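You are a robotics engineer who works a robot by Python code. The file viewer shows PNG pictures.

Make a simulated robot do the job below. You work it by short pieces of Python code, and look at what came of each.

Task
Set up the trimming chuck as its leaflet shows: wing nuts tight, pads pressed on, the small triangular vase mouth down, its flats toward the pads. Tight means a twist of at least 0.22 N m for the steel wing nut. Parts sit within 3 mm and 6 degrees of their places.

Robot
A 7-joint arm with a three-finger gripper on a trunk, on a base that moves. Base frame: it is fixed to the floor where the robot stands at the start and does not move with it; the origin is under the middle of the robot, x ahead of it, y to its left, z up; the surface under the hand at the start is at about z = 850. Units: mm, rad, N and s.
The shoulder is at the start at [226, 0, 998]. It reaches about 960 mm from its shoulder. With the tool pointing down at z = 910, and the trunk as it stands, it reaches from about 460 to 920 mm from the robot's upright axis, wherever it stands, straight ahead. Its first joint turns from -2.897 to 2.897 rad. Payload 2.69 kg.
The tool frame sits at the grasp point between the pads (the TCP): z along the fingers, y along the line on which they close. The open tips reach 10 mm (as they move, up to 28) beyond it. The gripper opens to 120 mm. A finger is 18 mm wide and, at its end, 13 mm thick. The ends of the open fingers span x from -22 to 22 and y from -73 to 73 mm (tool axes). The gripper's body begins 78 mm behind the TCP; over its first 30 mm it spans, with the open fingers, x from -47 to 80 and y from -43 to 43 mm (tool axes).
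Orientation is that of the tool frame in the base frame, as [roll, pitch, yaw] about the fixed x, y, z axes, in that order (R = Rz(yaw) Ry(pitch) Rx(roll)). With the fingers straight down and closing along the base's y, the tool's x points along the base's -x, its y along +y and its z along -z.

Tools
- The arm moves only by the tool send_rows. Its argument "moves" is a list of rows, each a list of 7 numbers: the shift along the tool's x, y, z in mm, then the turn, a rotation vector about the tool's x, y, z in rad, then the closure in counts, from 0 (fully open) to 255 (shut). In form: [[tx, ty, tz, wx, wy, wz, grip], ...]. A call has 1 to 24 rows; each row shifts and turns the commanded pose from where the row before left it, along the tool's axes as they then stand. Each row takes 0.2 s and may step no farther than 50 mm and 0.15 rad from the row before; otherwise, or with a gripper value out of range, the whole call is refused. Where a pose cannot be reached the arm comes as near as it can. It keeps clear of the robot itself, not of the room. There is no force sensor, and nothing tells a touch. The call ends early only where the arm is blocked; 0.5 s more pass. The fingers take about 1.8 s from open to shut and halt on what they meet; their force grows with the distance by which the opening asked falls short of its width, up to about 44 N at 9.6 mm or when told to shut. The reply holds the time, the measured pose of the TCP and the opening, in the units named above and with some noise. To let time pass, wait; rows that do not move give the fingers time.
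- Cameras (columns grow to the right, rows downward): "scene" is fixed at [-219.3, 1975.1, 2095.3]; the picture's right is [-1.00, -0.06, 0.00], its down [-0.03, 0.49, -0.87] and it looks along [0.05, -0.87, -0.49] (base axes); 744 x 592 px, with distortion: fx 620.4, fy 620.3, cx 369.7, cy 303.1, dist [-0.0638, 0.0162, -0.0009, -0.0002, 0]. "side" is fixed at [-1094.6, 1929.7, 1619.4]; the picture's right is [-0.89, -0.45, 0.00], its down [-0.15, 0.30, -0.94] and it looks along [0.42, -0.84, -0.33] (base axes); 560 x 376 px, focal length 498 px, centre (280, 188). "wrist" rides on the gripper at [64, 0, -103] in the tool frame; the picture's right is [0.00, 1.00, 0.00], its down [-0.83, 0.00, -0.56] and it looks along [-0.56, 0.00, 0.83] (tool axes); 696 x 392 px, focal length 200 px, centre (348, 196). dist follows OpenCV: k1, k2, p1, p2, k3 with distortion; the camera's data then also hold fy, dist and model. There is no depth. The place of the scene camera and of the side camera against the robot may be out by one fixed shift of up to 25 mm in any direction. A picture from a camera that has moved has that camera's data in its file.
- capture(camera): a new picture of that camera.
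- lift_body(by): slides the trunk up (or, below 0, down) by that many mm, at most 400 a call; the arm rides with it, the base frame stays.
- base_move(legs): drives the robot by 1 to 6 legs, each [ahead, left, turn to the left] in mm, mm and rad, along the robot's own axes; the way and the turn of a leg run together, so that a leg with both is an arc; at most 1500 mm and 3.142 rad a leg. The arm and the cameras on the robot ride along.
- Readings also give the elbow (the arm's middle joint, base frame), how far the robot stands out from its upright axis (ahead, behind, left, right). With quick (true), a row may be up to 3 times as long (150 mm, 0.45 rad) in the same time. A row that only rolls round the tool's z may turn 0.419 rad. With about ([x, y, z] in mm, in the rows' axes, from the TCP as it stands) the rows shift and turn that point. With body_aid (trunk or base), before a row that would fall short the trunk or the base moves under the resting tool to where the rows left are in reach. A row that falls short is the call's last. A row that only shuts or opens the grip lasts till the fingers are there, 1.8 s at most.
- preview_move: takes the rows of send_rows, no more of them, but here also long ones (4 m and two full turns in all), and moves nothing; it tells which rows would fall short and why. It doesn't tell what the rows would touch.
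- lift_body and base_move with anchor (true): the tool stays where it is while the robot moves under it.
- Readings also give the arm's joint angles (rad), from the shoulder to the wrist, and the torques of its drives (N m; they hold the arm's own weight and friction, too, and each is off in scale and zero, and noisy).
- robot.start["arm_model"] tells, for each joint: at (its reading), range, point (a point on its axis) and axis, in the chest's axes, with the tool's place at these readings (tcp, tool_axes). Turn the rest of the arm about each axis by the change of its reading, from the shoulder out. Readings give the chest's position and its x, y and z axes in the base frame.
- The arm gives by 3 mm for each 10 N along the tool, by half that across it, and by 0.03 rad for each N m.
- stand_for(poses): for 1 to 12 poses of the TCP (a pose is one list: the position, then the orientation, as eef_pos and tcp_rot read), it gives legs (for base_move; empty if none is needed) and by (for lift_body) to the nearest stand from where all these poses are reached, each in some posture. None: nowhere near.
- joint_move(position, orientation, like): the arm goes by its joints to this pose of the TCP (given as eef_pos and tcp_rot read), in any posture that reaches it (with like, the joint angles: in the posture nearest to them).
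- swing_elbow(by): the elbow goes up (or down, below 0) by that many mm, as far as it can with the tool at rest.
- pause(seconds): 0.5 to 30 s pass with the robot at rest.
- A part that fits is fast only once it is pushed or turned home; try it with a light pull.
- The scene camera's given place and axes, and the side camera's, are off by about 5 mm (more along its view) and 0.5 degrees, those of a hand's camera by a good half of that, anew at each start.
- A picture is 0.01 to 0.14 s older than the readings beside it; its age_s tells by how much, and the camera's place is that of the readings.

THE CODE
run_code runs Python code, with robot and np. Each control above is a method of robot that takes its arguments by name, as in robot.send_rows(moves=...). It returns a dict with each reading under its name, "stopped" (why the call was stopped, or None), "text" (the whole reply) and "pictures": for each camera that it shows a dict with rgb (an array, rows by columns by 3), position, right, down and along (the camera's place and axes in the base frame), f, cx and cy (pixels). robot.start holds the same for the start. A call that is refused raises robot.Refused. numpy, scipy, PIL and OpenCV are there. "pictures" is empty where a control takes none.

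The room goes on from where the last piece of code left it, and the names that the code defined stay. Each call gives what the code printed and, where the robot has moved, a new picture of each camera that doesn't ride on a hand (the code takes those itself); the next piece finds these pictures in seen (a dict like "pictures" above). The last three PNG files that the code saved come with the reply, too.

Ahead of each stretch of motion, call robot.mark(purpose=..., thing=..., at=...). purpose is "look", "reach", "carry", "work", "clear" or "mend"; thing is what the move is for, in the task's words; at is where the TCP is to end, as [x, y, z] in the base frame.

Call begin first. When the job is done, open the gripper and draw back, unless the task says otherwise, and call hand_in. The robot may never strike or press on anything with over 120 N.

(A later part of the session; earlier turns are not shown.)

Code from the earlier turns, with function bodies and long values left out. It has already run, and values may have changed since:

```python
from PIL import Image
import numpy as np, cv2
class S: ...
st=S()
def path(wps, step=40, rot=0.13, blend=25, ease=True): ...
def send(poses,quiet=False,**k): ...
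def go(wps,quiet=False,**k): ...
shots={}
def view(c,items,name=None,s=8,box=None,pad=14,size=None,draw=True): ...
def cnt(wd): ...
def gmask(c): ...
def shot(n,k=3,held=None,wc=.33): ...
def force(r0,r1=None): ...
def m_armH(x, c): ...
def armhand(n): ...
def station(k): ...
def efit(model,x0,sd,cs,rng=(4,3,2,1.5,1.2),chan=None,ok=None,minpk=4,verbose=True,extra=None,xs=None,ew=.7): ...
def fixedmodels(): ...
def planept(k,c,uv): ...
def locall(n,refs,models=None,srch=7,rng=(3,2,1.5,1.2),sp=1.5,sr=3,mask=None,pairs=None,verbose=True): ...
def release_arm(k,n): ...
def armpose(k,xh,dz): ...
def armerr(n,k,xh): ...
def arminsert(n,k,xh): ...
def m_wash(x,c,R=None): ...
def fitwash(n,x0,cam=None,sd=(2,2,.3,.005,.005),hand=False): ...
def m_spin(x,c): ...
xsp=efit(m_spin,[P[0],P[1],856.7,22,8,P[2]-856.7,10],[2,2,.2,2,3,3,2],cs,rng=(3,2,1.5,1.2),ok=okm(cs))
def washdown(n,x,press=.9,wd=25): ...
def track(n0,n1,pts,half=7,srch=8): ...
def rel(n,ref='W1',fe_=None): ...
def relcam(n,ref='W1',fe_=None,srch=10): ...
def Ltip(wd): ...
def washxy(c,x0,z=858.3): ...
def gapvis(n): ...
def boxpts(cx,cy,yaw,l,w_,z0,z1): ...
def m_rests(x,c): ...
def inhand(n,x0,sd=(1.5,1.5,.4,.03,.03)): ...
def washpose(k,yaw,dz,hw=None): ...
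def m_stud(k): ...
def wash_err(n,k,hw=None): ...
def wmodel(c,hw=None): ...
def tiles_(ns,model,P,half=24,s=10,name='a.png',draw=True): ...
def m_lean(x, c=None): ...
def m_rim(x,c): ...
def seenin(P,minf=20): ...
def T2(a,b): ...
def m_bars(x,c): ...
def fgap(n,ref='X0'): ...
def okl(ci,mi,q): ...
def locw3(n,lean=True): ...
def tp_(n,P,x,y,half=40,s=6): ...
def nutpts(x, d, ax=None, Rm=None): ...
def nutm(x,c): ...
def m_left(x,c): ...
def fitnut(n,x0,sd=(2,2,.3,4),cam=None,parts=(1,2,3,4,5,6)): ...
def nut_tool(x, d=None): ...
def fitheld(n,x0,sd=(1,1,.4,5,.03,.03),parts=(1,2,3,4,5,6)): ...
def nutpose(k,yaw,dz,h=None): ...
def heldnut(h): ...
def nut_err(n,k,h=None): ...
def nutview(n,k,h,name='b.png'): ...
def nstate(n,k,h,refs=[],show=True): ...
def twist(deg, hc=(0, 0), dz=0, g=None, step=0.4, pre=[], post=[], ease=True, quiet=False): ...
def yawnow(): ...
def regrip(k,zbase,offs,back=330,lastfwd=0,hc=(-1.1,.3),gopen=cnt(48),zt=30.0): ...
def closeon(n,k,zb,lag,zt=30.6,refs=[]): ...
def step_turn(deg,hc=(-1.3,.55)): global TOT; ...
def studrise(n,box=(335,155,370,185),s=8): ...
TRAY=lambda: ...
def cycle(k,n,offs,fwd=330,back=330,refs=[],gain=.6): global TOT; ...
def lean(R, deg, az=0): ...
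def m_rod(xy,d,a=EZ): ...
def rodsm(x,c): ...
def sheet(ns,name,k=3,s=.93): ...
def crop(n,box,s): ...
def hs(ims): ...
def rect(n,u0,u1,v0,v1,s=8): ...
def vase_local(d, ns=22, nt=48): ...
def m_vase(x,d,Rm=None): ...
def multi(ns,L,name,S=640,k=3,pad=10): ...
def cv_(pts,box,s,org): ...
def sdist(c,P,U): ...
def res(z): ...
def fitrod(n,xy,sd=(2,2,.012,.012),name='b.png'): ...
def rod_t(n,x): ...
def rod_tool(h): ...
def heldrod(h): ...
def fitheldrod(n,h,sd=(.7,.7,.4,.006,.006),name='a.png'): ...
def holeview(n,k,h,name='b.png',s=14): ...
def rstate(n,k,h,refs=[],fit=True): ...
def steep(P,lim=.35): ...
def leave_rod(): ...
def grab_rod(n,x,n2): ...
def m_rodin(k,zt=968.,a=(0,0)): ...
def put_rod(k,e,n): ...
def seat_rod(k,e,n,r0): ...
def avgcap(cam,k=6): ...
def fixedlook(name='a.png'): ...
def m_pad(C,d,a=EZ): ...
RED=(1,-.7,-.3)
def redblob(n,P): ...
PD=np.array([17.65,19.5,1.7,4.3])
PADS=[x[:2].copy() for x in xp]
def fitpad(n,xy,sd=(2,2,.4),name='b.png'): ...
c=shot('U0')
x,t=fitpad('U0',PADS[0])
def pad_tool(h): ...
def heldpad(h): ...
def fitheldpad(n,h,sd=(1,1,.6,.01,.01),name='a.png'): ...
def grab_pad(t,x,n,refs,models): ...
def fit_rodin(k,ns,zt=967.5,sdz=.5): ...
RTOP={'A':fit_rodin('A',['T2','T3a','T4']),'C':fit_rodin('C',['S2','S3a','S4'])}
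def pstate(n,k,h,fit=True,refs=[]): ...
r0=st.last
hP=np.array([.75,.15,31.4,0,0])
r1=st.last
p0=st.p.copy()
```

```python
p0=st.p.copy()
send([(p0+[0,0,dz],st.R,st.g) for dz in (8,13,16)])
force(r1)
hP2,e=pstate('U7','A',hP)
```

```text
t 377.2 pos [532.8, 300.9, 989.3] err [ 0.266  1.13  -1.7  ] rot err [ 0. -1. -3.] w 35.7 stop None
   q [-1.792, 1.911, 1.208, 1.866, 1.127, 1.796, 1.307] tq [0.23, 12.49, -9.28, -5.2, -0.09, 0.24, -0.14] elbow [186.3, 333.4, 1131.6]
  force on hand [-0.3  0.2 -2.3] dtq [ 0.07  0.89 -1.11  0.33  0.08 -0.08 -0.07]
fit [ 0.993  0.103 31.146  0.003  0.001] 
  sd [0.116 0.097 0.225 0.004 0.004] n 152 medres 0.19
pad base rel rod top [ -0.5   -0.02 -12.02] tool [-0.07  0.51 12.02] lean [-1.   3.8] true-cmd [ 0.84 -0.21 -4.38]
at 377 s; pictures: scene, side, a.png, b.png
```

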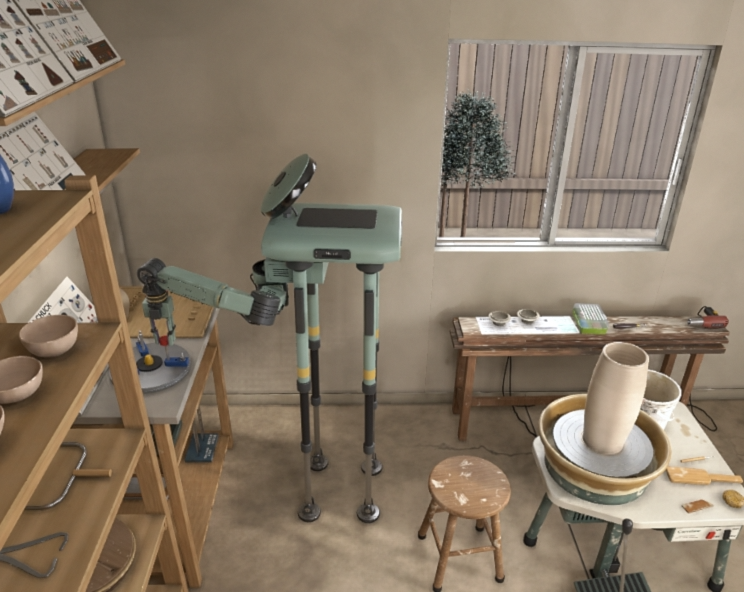

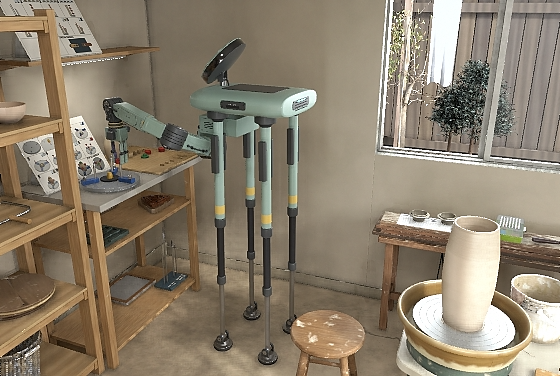

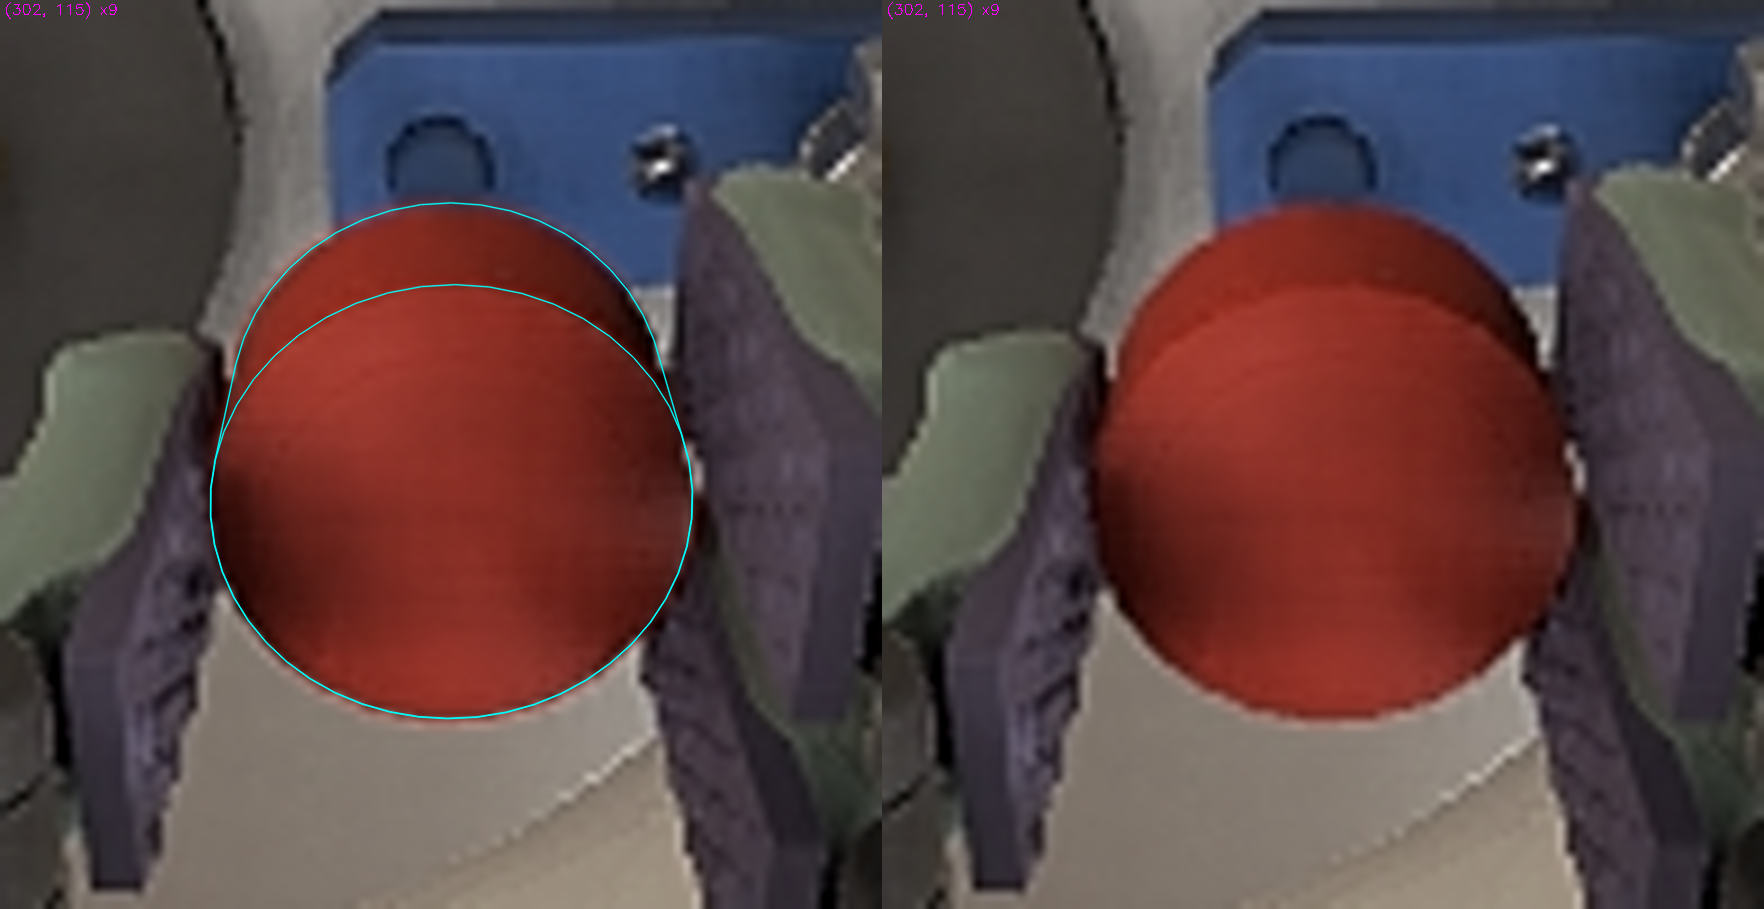

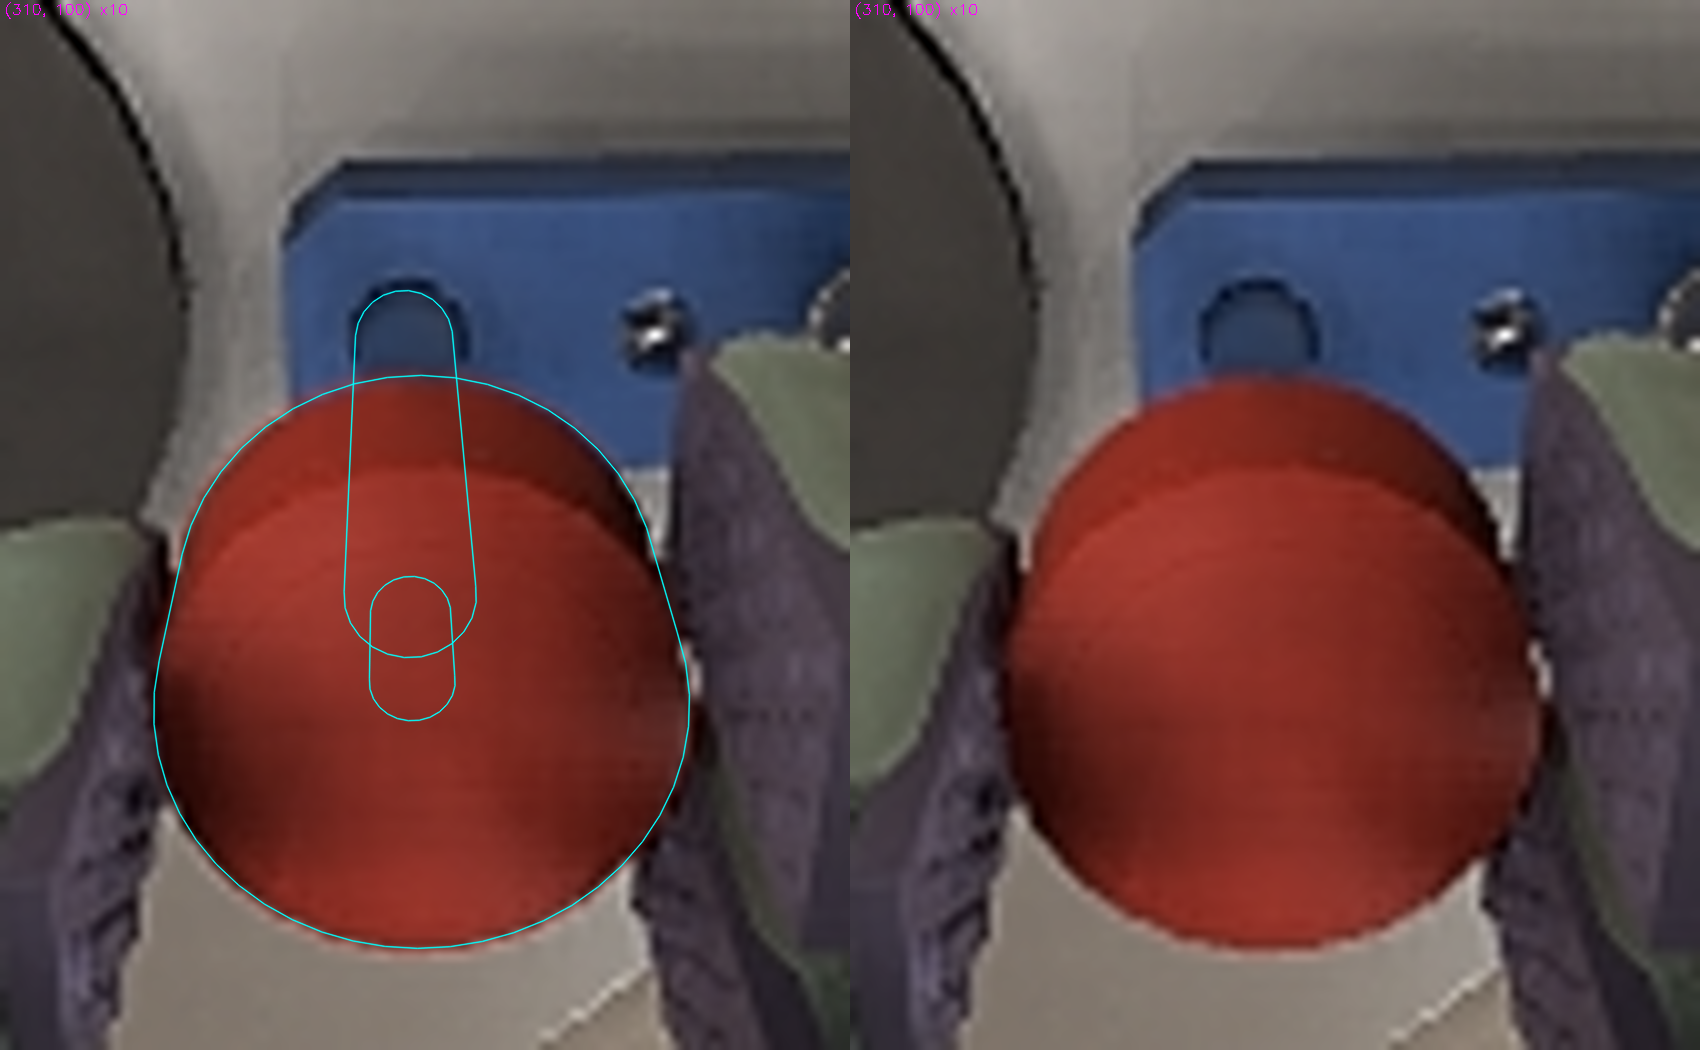

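```python
import inspect
print(st.p,st.g,yawnow())
print(PD,PADS,RTOP)
```

```text
[532.534 299.77  991.   ] 204 94.5
[17.65 19.5   1.7   4.3 ] [array([542.609,  60.445]), array([ 735.558, -229.159]), array([ 768.724, -149.915])] {'A': array([533.882, 298.456, 967.5  ]), 'C': array([627.465, 363.231, 967.355])}
at 377 s; pictures: none, as the robot has not moved
```

```python
print([k for k in shots.keys()][-15:]); print(hP)
robot.mark(purpose='work',thing='pad',at=[532.5,299.8,980.5])
r0=st.last
go([([st.p[0],st.p[1],980.5],None,None)],step=5)
force(r0)
h2,e=pstate('W20','A',hP)
print(h2)
```

```text
['T0', 'T1', 'T2', 'T3a', 'T3b', 'T4', 'U0', 'U1o', 'U1', 'U2', 'U3', 'U4', 'U5', 'U6', 'U7']
[ 0.75  0.15 31.4   0.    0.  ]
t 378.5 pos [532.5, 301.8, 985.8] err [-0.034  2.03   5.3  ] rot err [-2. -3. -3.] w 35.7 stop None
   q [-1.791, 1.904, 1.213, 1.868, 1.134, 1.791, 1.307] tq [0.3, 8.25, -2.38, -2.56, 0.2, -0.03, -0.1] elbow [185.2, 337.1, 1126.3]
  force on hand [-1.3 -0.9 20.2] dtq [ 0.07 -4.24  6.9   2.64  0.29 -0.27  0.04]
fit [ 0.987  0.099 31.142  0.003  0.001] 
  sd [0.115 0.093 0.225 0.004 0.004] n 153 medres 0.2
pad base rel rod top [ -0.68   0.12 -13.6 ] tool [-0.25  0.69 13.6 ] lean [-1.8  4.9] true-cmd [ 0.63 -0.05  4.54]
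[ 0.987  0.099 31.142  0.003  0.001]
at 378 s; pictures: scene, side, a.png, b.png
```

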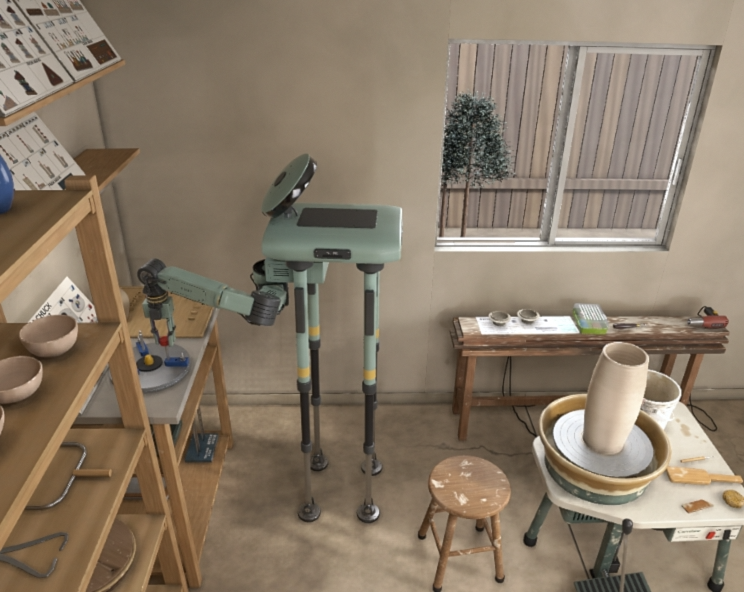

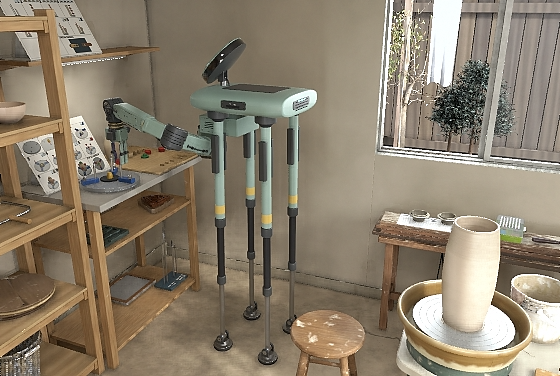

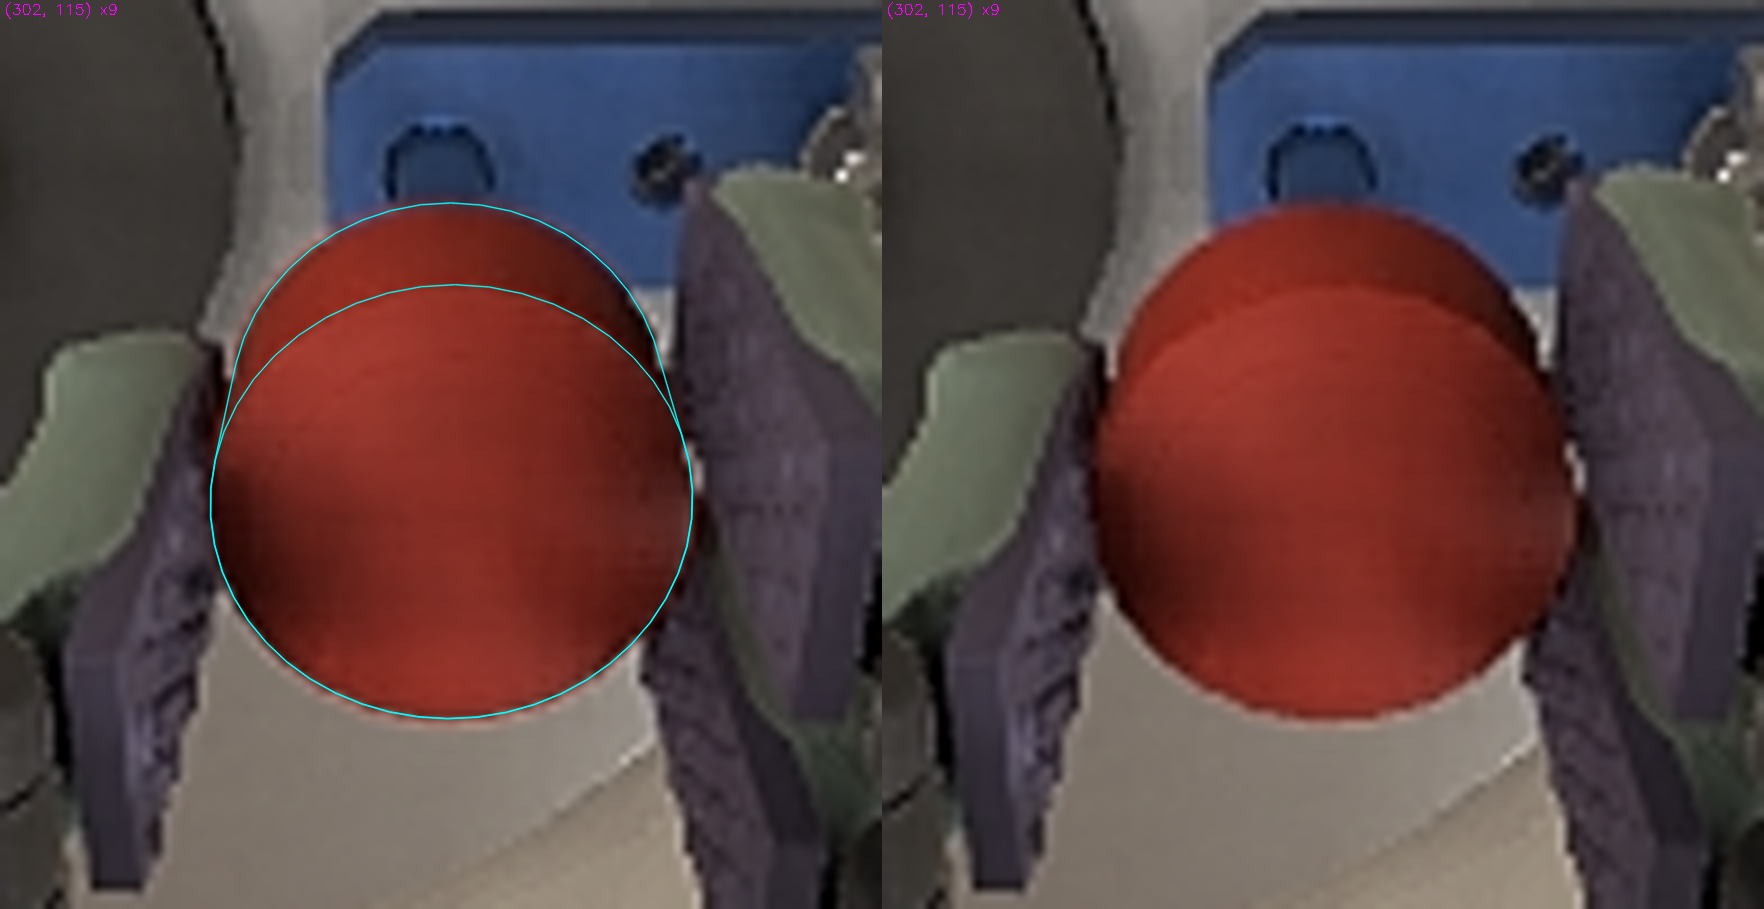

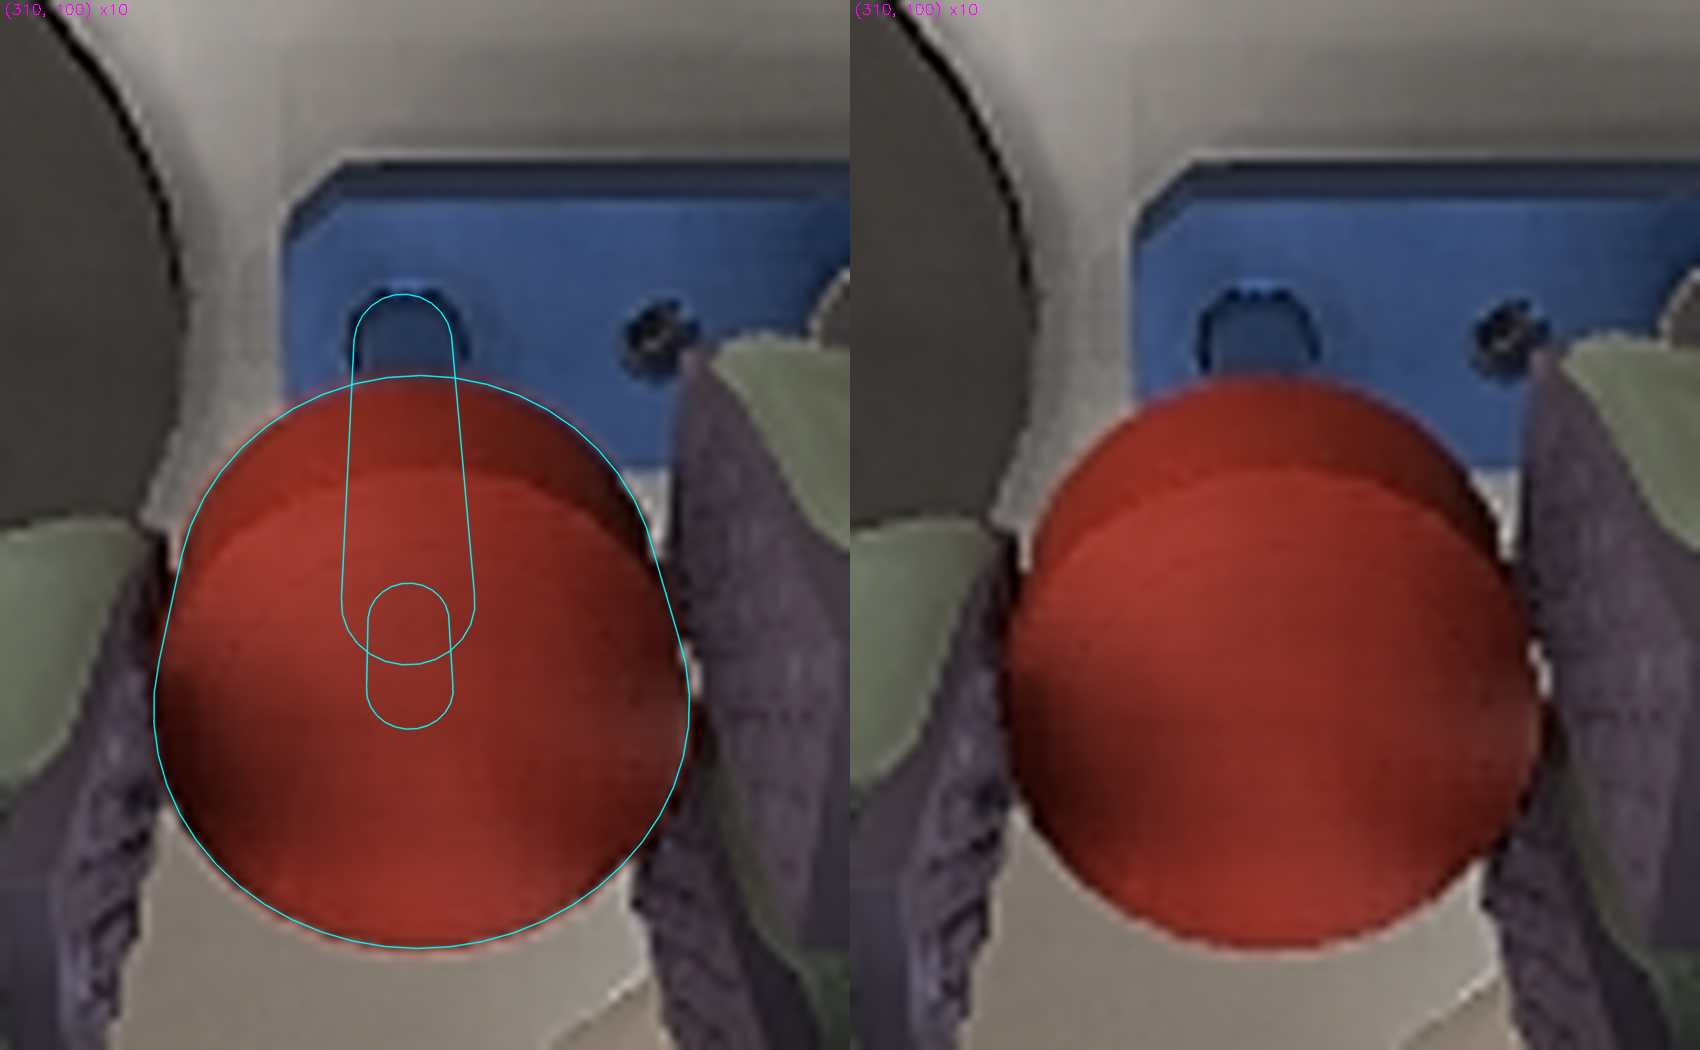

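```python
RTOP['B']=fit_rodin('B',['U2','U3','U4','U6'])
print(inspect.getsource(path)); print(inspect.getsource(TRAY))
robot.mark(purpose='clear',thing='pad',at=[532.5,299.8,1020])
p=st.p.copy()
send([([p[0],p[1],987.5],st.R,st.g),([p[0],p[1],987.5],st.R,cnt(46))])
c=shot('W21');locall('W21',[])
x=efit(lambda x,c:m_pad(x,PD),[*RTOP['A'][:2],953.8],(1,1,1),[c],rng=(3,2,1.5,1.2),chan=RED,minpk=6,ok=lambda ci,mi,q,m=gmask({**c,'held':None,'w':c['w']+1.5}):m[int(q[1]),int(q[0])]>0)
print(x)
```

```text
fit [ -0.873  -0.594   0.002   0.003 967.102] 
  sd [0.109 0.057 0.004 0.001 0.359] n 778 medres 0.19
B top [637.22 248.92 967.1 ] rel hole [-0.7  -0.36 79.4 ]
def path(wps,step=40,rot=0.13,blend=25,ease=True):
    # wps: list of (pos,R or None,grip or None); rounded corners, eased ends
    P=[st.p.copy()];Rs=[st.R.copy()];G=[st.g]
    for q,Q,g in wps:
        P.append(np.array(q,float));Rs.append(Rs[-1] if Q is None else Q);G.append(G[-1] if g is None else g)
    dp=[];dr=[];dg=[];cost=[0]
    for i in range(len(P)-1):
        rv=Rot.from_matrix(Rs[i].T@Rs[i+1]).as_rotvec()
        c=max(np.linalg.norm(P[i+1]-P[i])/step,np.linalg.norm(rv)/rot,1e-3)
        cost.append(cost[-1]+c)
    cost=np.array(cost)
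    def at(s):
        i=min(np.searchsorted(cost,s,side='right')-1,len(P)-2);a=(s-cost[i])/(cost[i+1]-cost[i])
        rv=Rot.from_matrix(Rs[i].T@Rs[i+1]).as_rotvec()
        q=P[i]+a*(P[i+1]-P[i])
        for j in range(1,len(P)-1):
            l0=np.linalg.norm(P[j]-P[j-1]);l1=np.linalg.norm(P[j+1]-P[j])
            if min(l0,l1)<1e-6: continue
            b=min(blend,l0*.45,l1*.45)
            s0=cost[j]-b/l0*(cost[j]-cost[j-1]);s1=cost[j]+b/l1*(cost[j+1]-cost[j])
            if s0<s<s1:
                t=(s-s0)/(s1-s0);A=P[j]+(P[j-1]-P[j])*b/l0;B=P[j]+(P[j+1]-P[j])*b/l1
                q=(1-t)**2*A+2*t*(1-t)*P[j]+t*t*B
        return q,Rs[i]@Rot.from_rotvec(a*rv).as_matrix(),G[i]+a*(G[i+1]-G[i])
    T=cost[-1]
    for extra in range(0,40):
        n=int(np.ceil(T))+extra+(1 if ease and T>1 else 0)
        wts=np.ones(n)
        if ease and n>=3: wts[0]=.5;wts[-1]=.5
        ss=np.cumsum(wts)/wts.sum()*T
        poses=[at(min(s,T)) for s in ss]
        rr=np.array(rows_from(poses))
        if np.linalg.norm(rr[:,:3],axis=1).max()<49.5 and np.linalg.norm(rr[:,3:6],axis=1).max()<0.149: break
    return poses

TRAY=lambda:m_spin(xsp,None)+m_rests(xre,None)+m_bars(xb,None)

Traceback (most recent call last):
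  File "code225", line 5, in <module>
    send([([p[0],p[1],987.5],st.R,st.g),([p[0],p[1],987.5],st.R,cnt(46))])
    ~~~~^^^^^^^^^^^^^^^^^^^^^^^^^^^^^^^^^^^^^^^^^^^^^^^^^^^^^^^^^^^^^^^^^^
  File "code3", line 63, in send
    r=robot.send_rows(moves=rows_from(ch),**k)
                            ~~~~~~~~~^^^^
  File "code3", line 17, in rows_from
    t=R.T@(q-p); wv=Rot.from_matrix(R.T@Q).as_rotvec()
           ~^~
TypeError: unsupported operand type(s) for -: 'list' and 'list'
at 378 s; pictures: none, as the robot has not moved
```

```python
robot.mark(purpose='clear',thing='pad',at=[532.5,299.8,1020])
q=np.array([st.p[0],st.p[1],987.5])
send([(q,st.R,st.g),(q,st.R,cnt(46))])
c=shot('W21');locall('W21',[])
m=gmask({**c,'held':None,'w':c['w']+1.5})
x=efit(lambda x,c:m_pad(x,PD),[*RTOP['A'][:2],953.8],(1,1,1),[c],rng=(3,2,1.5,1.2),chan=RED,minpk=6,ok=lambda ci,mi,q:m[int(q[1]),int(q[0])]>0)
print(x); L=m_pad(x,PD);Image.fromarray(np.hstack([view(c,L,s=8,pad=25),view(c,L,s=8,pad=25,draw=False)])).save('a.png')
```

```text
t 379.2 pos [531.6, 300.2, 985.8] err [-0.934  0.43  -1.7  ] rot err [-0.  1. -3.] w 46.2 stop None
   q [-1.789, 1.906, 1.213, 1.869, 1.133, 1.792, 1.304] tq [0.02, 12.31, -8.75, -5.13, -0.01, 0.2, -0.15] elbow [185.2, 337.1, 1126.3]
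matches 0 pts-only d [0. 0. 0. 0. 0. 0.] joint d [ 1.37 -1.3  -2.26 -3.14  0.93  2.2 ] med None
W21 tp [533.46 299.4  983.87] vs cmd [ 0.92 -0.37 -3.63] [-4.   1.4  1.1] vs tcp [ 1.9 -0.8 -1.9] vs cam [ 1.3 -2.7 -1.2]
fit [533.133 298.643 954.084] 
  sd [0.06  0.137 0.265] n 176 medres 0.13
[533.133 298.643 954.084]
at 379 s; pictures: scene, side, a.png
```

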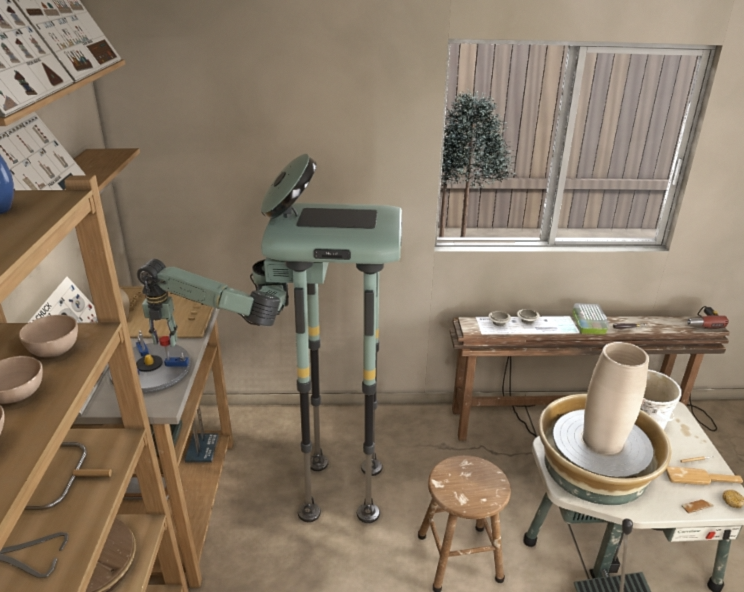

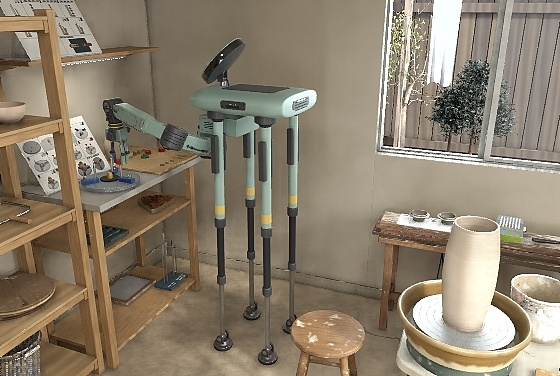

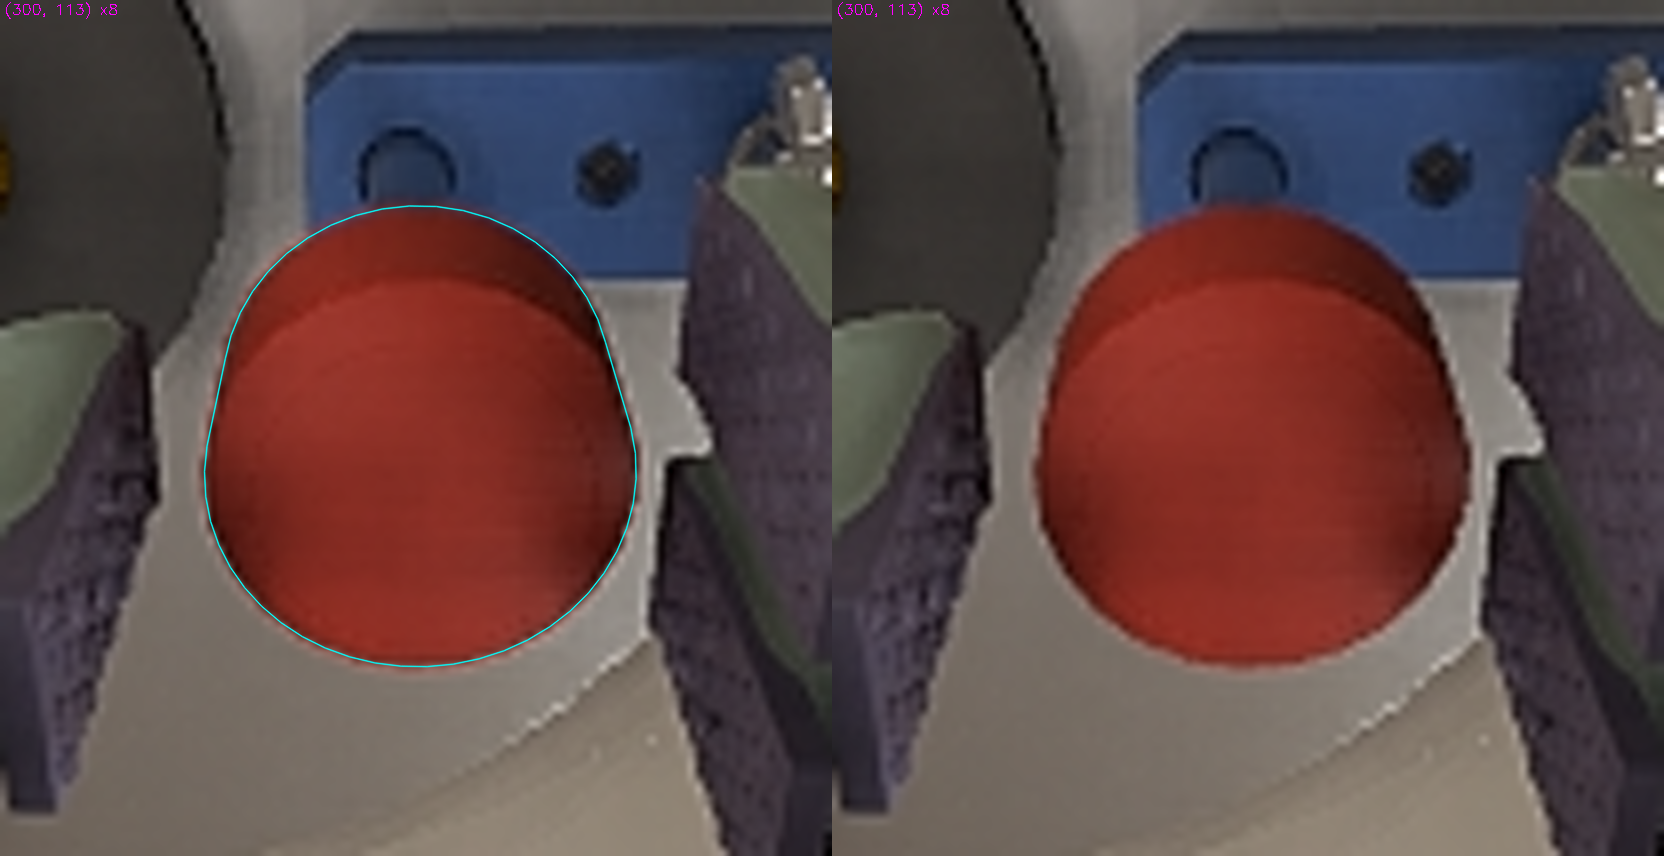

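```python
p=st.p.copy();P3=PADS[2]
go([([p[0],p[1],1022],None,None)],step=30,quiet=True) if False else None
robot.mark(purpose='reach',thing='pad',at=[P3[0],P3[1],890])
go([([p[0],p[1],1024],None,None),([700,60,1000],None,None),([P3[0]-.5,P3[1],955],None,None),([P3[0]-.5,P3[1],916],None,None)],step=45,blend=16)
c=shot('X20');locall('X20',['S0','T0'],models=TRAY())
x,t=fitpad('X20',P3,sd=(3,3,.4))
Image.fromarray(c['rgb'] if 'rgb' in c else shots['X20']['rgb']).resize((1392,784),Image.BICUBIC).save('a.png')
```

```text
t 382.7 pos [765.6, -153.1, 913.1] err [-2.624 -3.185 -2.9  ] rot err [ 2.  1. -3.] w 46.2 stop None
   q [-0.494, 1.927, 1.571, 1.471, 1.215, 1.607, 0.51] tq [0.55, 16.57, -9.29, -4.45, -0.12, 0.19, -0.18] elbow [540.8, 129.2, 1122.5]
matches 9 pts-only d [-0.38  0.36 -2.95  1.02 -0.67 -1.17] joint d [ 0.33 -2.33 -0.49 -1.93  1.92  0.16] med 4.82
X20 tp [ 767.   -153.98  913.78] vs cmd [-1.22 -4.06 -2.22] [-2.1  2.8 -0.5] vs tcp [ 1.4 -0.9  0.7] vs cam [ 0.8 -2.1  0.1]
fit [ 768.213 -151.809  857.116] 
  sd [0.082 0.151 0.298] n 145 medres 0.16
pad in tool [-2.17 -1.54 56.66]
at 383 s; pictures: scene, side, b.png, a.png
```

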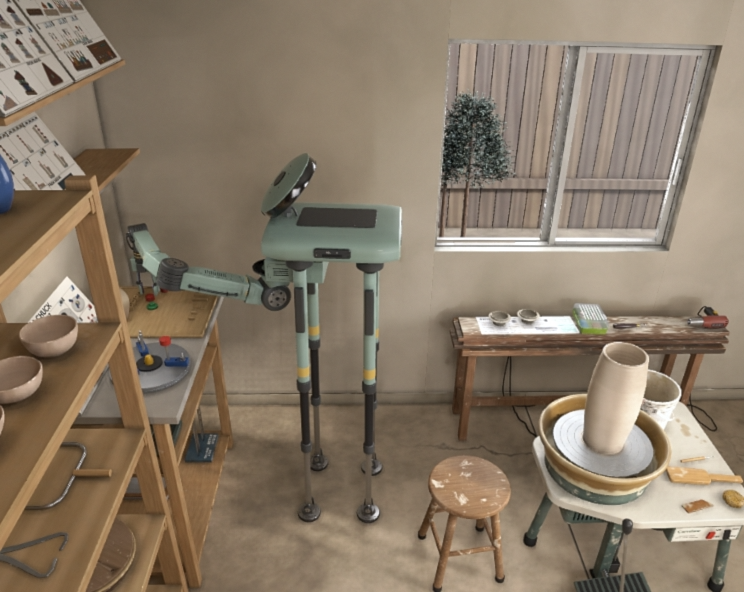

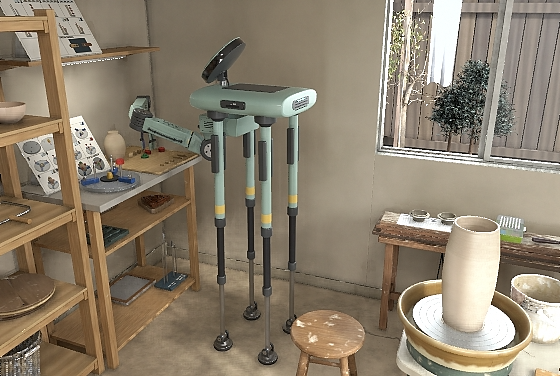

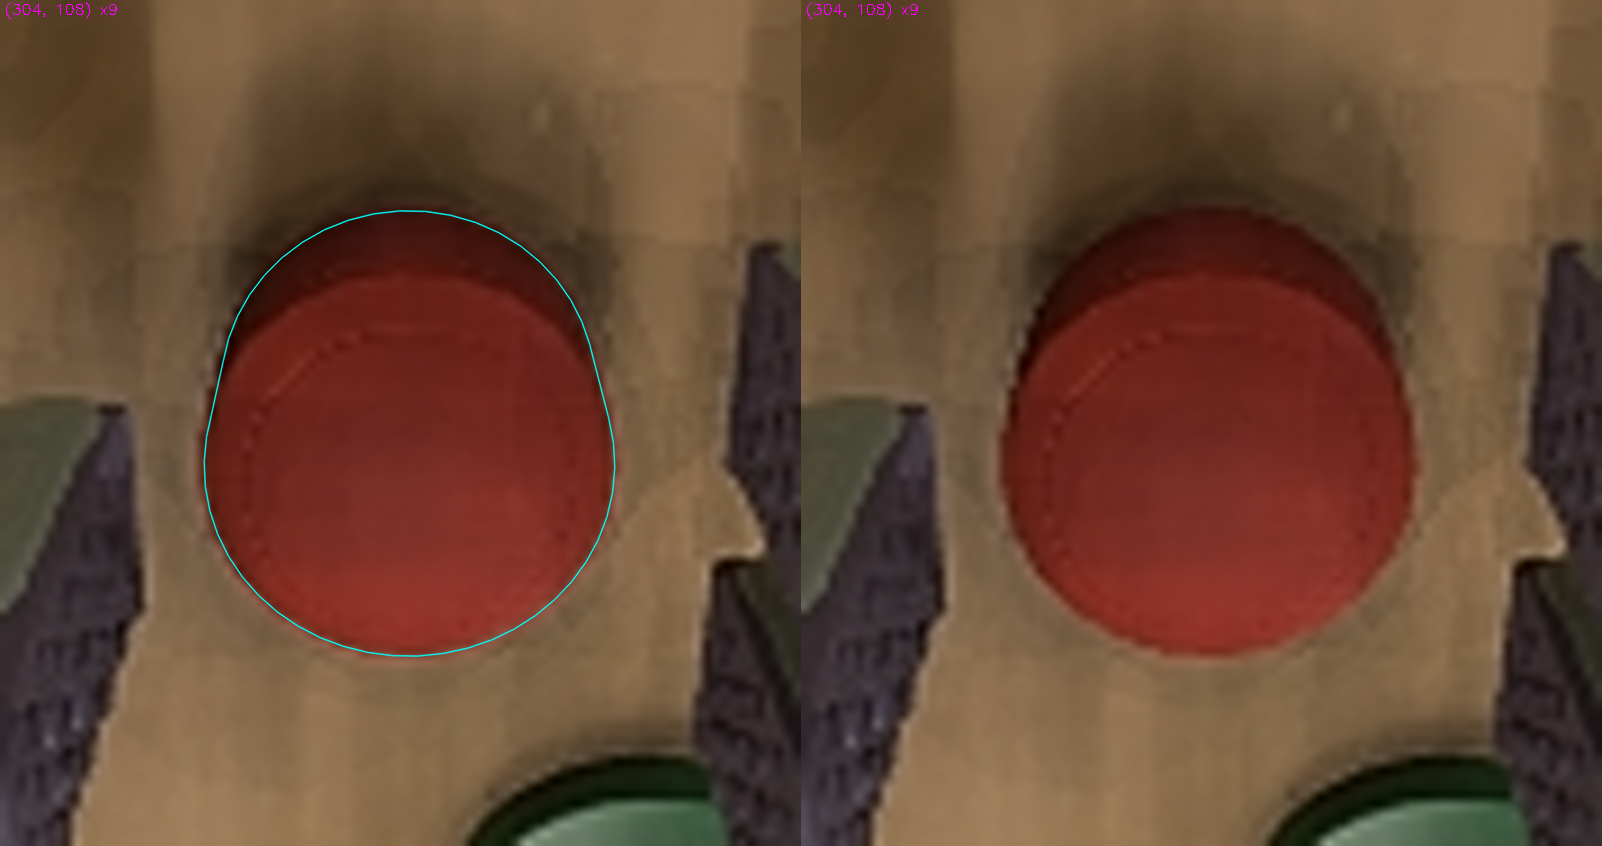

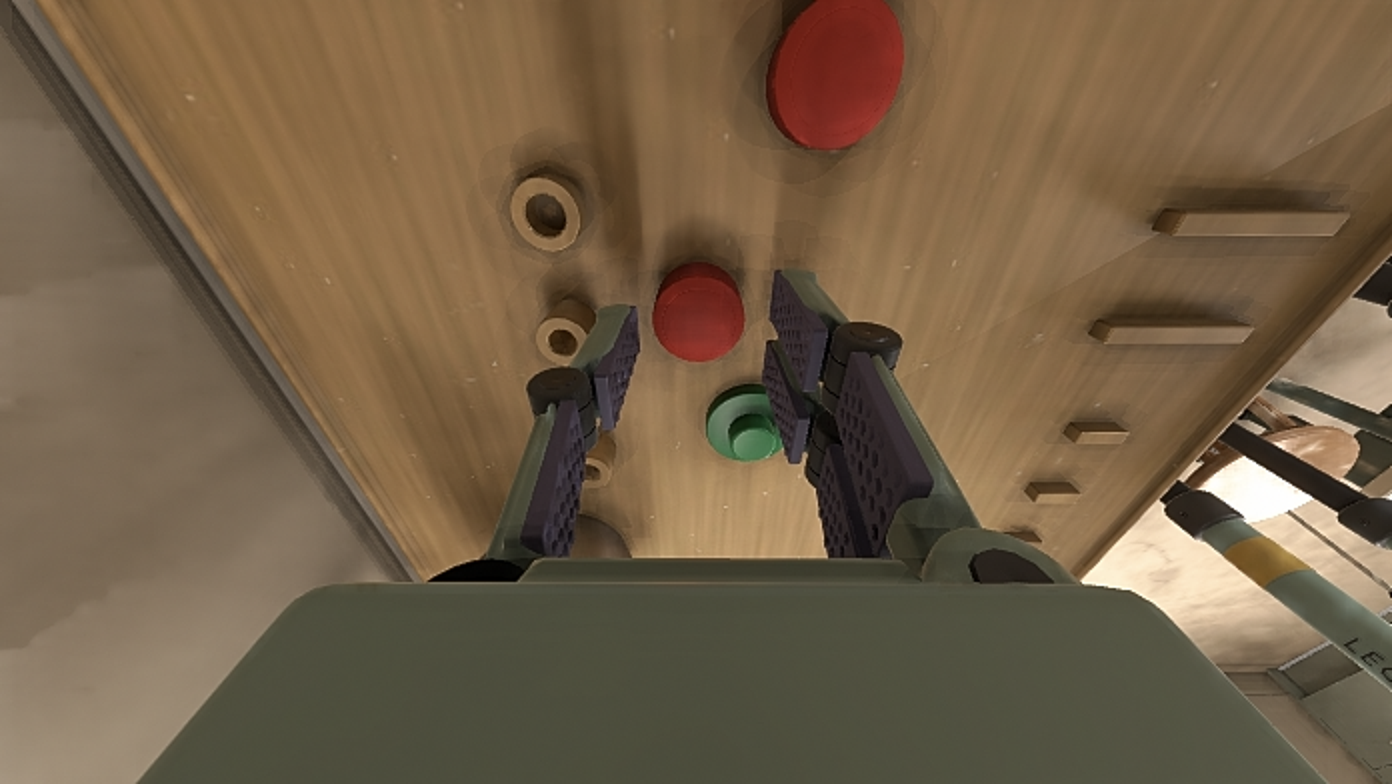

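```python
x,t=fitpad('X20',x,sd=(3,3,2))
hP=grab_pad(t,x,'X21',['X20'],m_spin(xsp,None))
print(hP)
```

```text
fit [ 768.264 -152.067  857.71 ] 
  sd [0.082 0.194 0.42 ] n 142 medres 0.12
pad in tool [-1.91 -1.57 56.07]
t 383.8 pos [767.6, -149.9, 887.7] err [-1.998 -1.627 -3.235] rot err [ 0. -1. -3.] w 43.7 stop None
   q [-0.503, 1.895, 1.597, 1.499, 1.244, 1.569, 0.501] tq [0.48, 16.75, -9.59, -4.66, -0.15, 0.27, -0.11] elbow [542.6, 133.6, 1115.2]
matches 17 pts-only d [-0.55 -2.25 -0.45 -0.03 -1.62 -0.42] joint d [-0.05 -2.21 -0.44 -0.63 -0.12  0.31] med 0.75
X21o tp [ 767.96 -151.58  888.25] vs cmd [-1.64 -3.31 -2.68] [-2.2 -0.5 -0.9] vs tcp [ 0.4 -1.7  0.5] vs cam [ 1.1 -1.7  0.8]
fit [ 768.09  -152.022  857.34 ] 
  sd [0.069 0.183 0.308] n 136 medres 0.13
pad in tool [ 0.38 -0.08 30.91]
t 385.0 pos [768.0, -149.8, 887.8] err [-1.927 -1.249 -3.135] rot err [ 0. -1. -3.] w 35.7 stop None
   q [-0.503, 1.895, 1.597, 1.497, 1.244, 1.569, 0.503] tq [0.44, 17.43, -8.94, -4.69, -0.15, 0.29, -0.15] elbow [542.6, 133.6, 1115.2]
matches 26 pts-only d [-0.03 -2.22 -0.34 -0.5  -0.2   0.27] joint d [-0.03 -2.22 -0.34 -0.5  -0.2   0.27] med 0.1
X21 tp [ 768.38 -151.63  888.41] vs cmd [-1.55 -3.07 -2.53] [-2.1 -0.7 -1. ] vs tcp [ 0.4 -1.8  0.6] vs cam [ 1.1 -1.8  0.9]
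z in tool 31.07
fit [ 0.456  0.159 30.627  0.012  0.001] 
  sd [0.211 0.142 0.32  0.006 0.008] n 129 medres 0.16
[ 0.456  0.159 30.627  0.012  0.001]
at 385 s; pictures: scene, side, b.png, a.png
```

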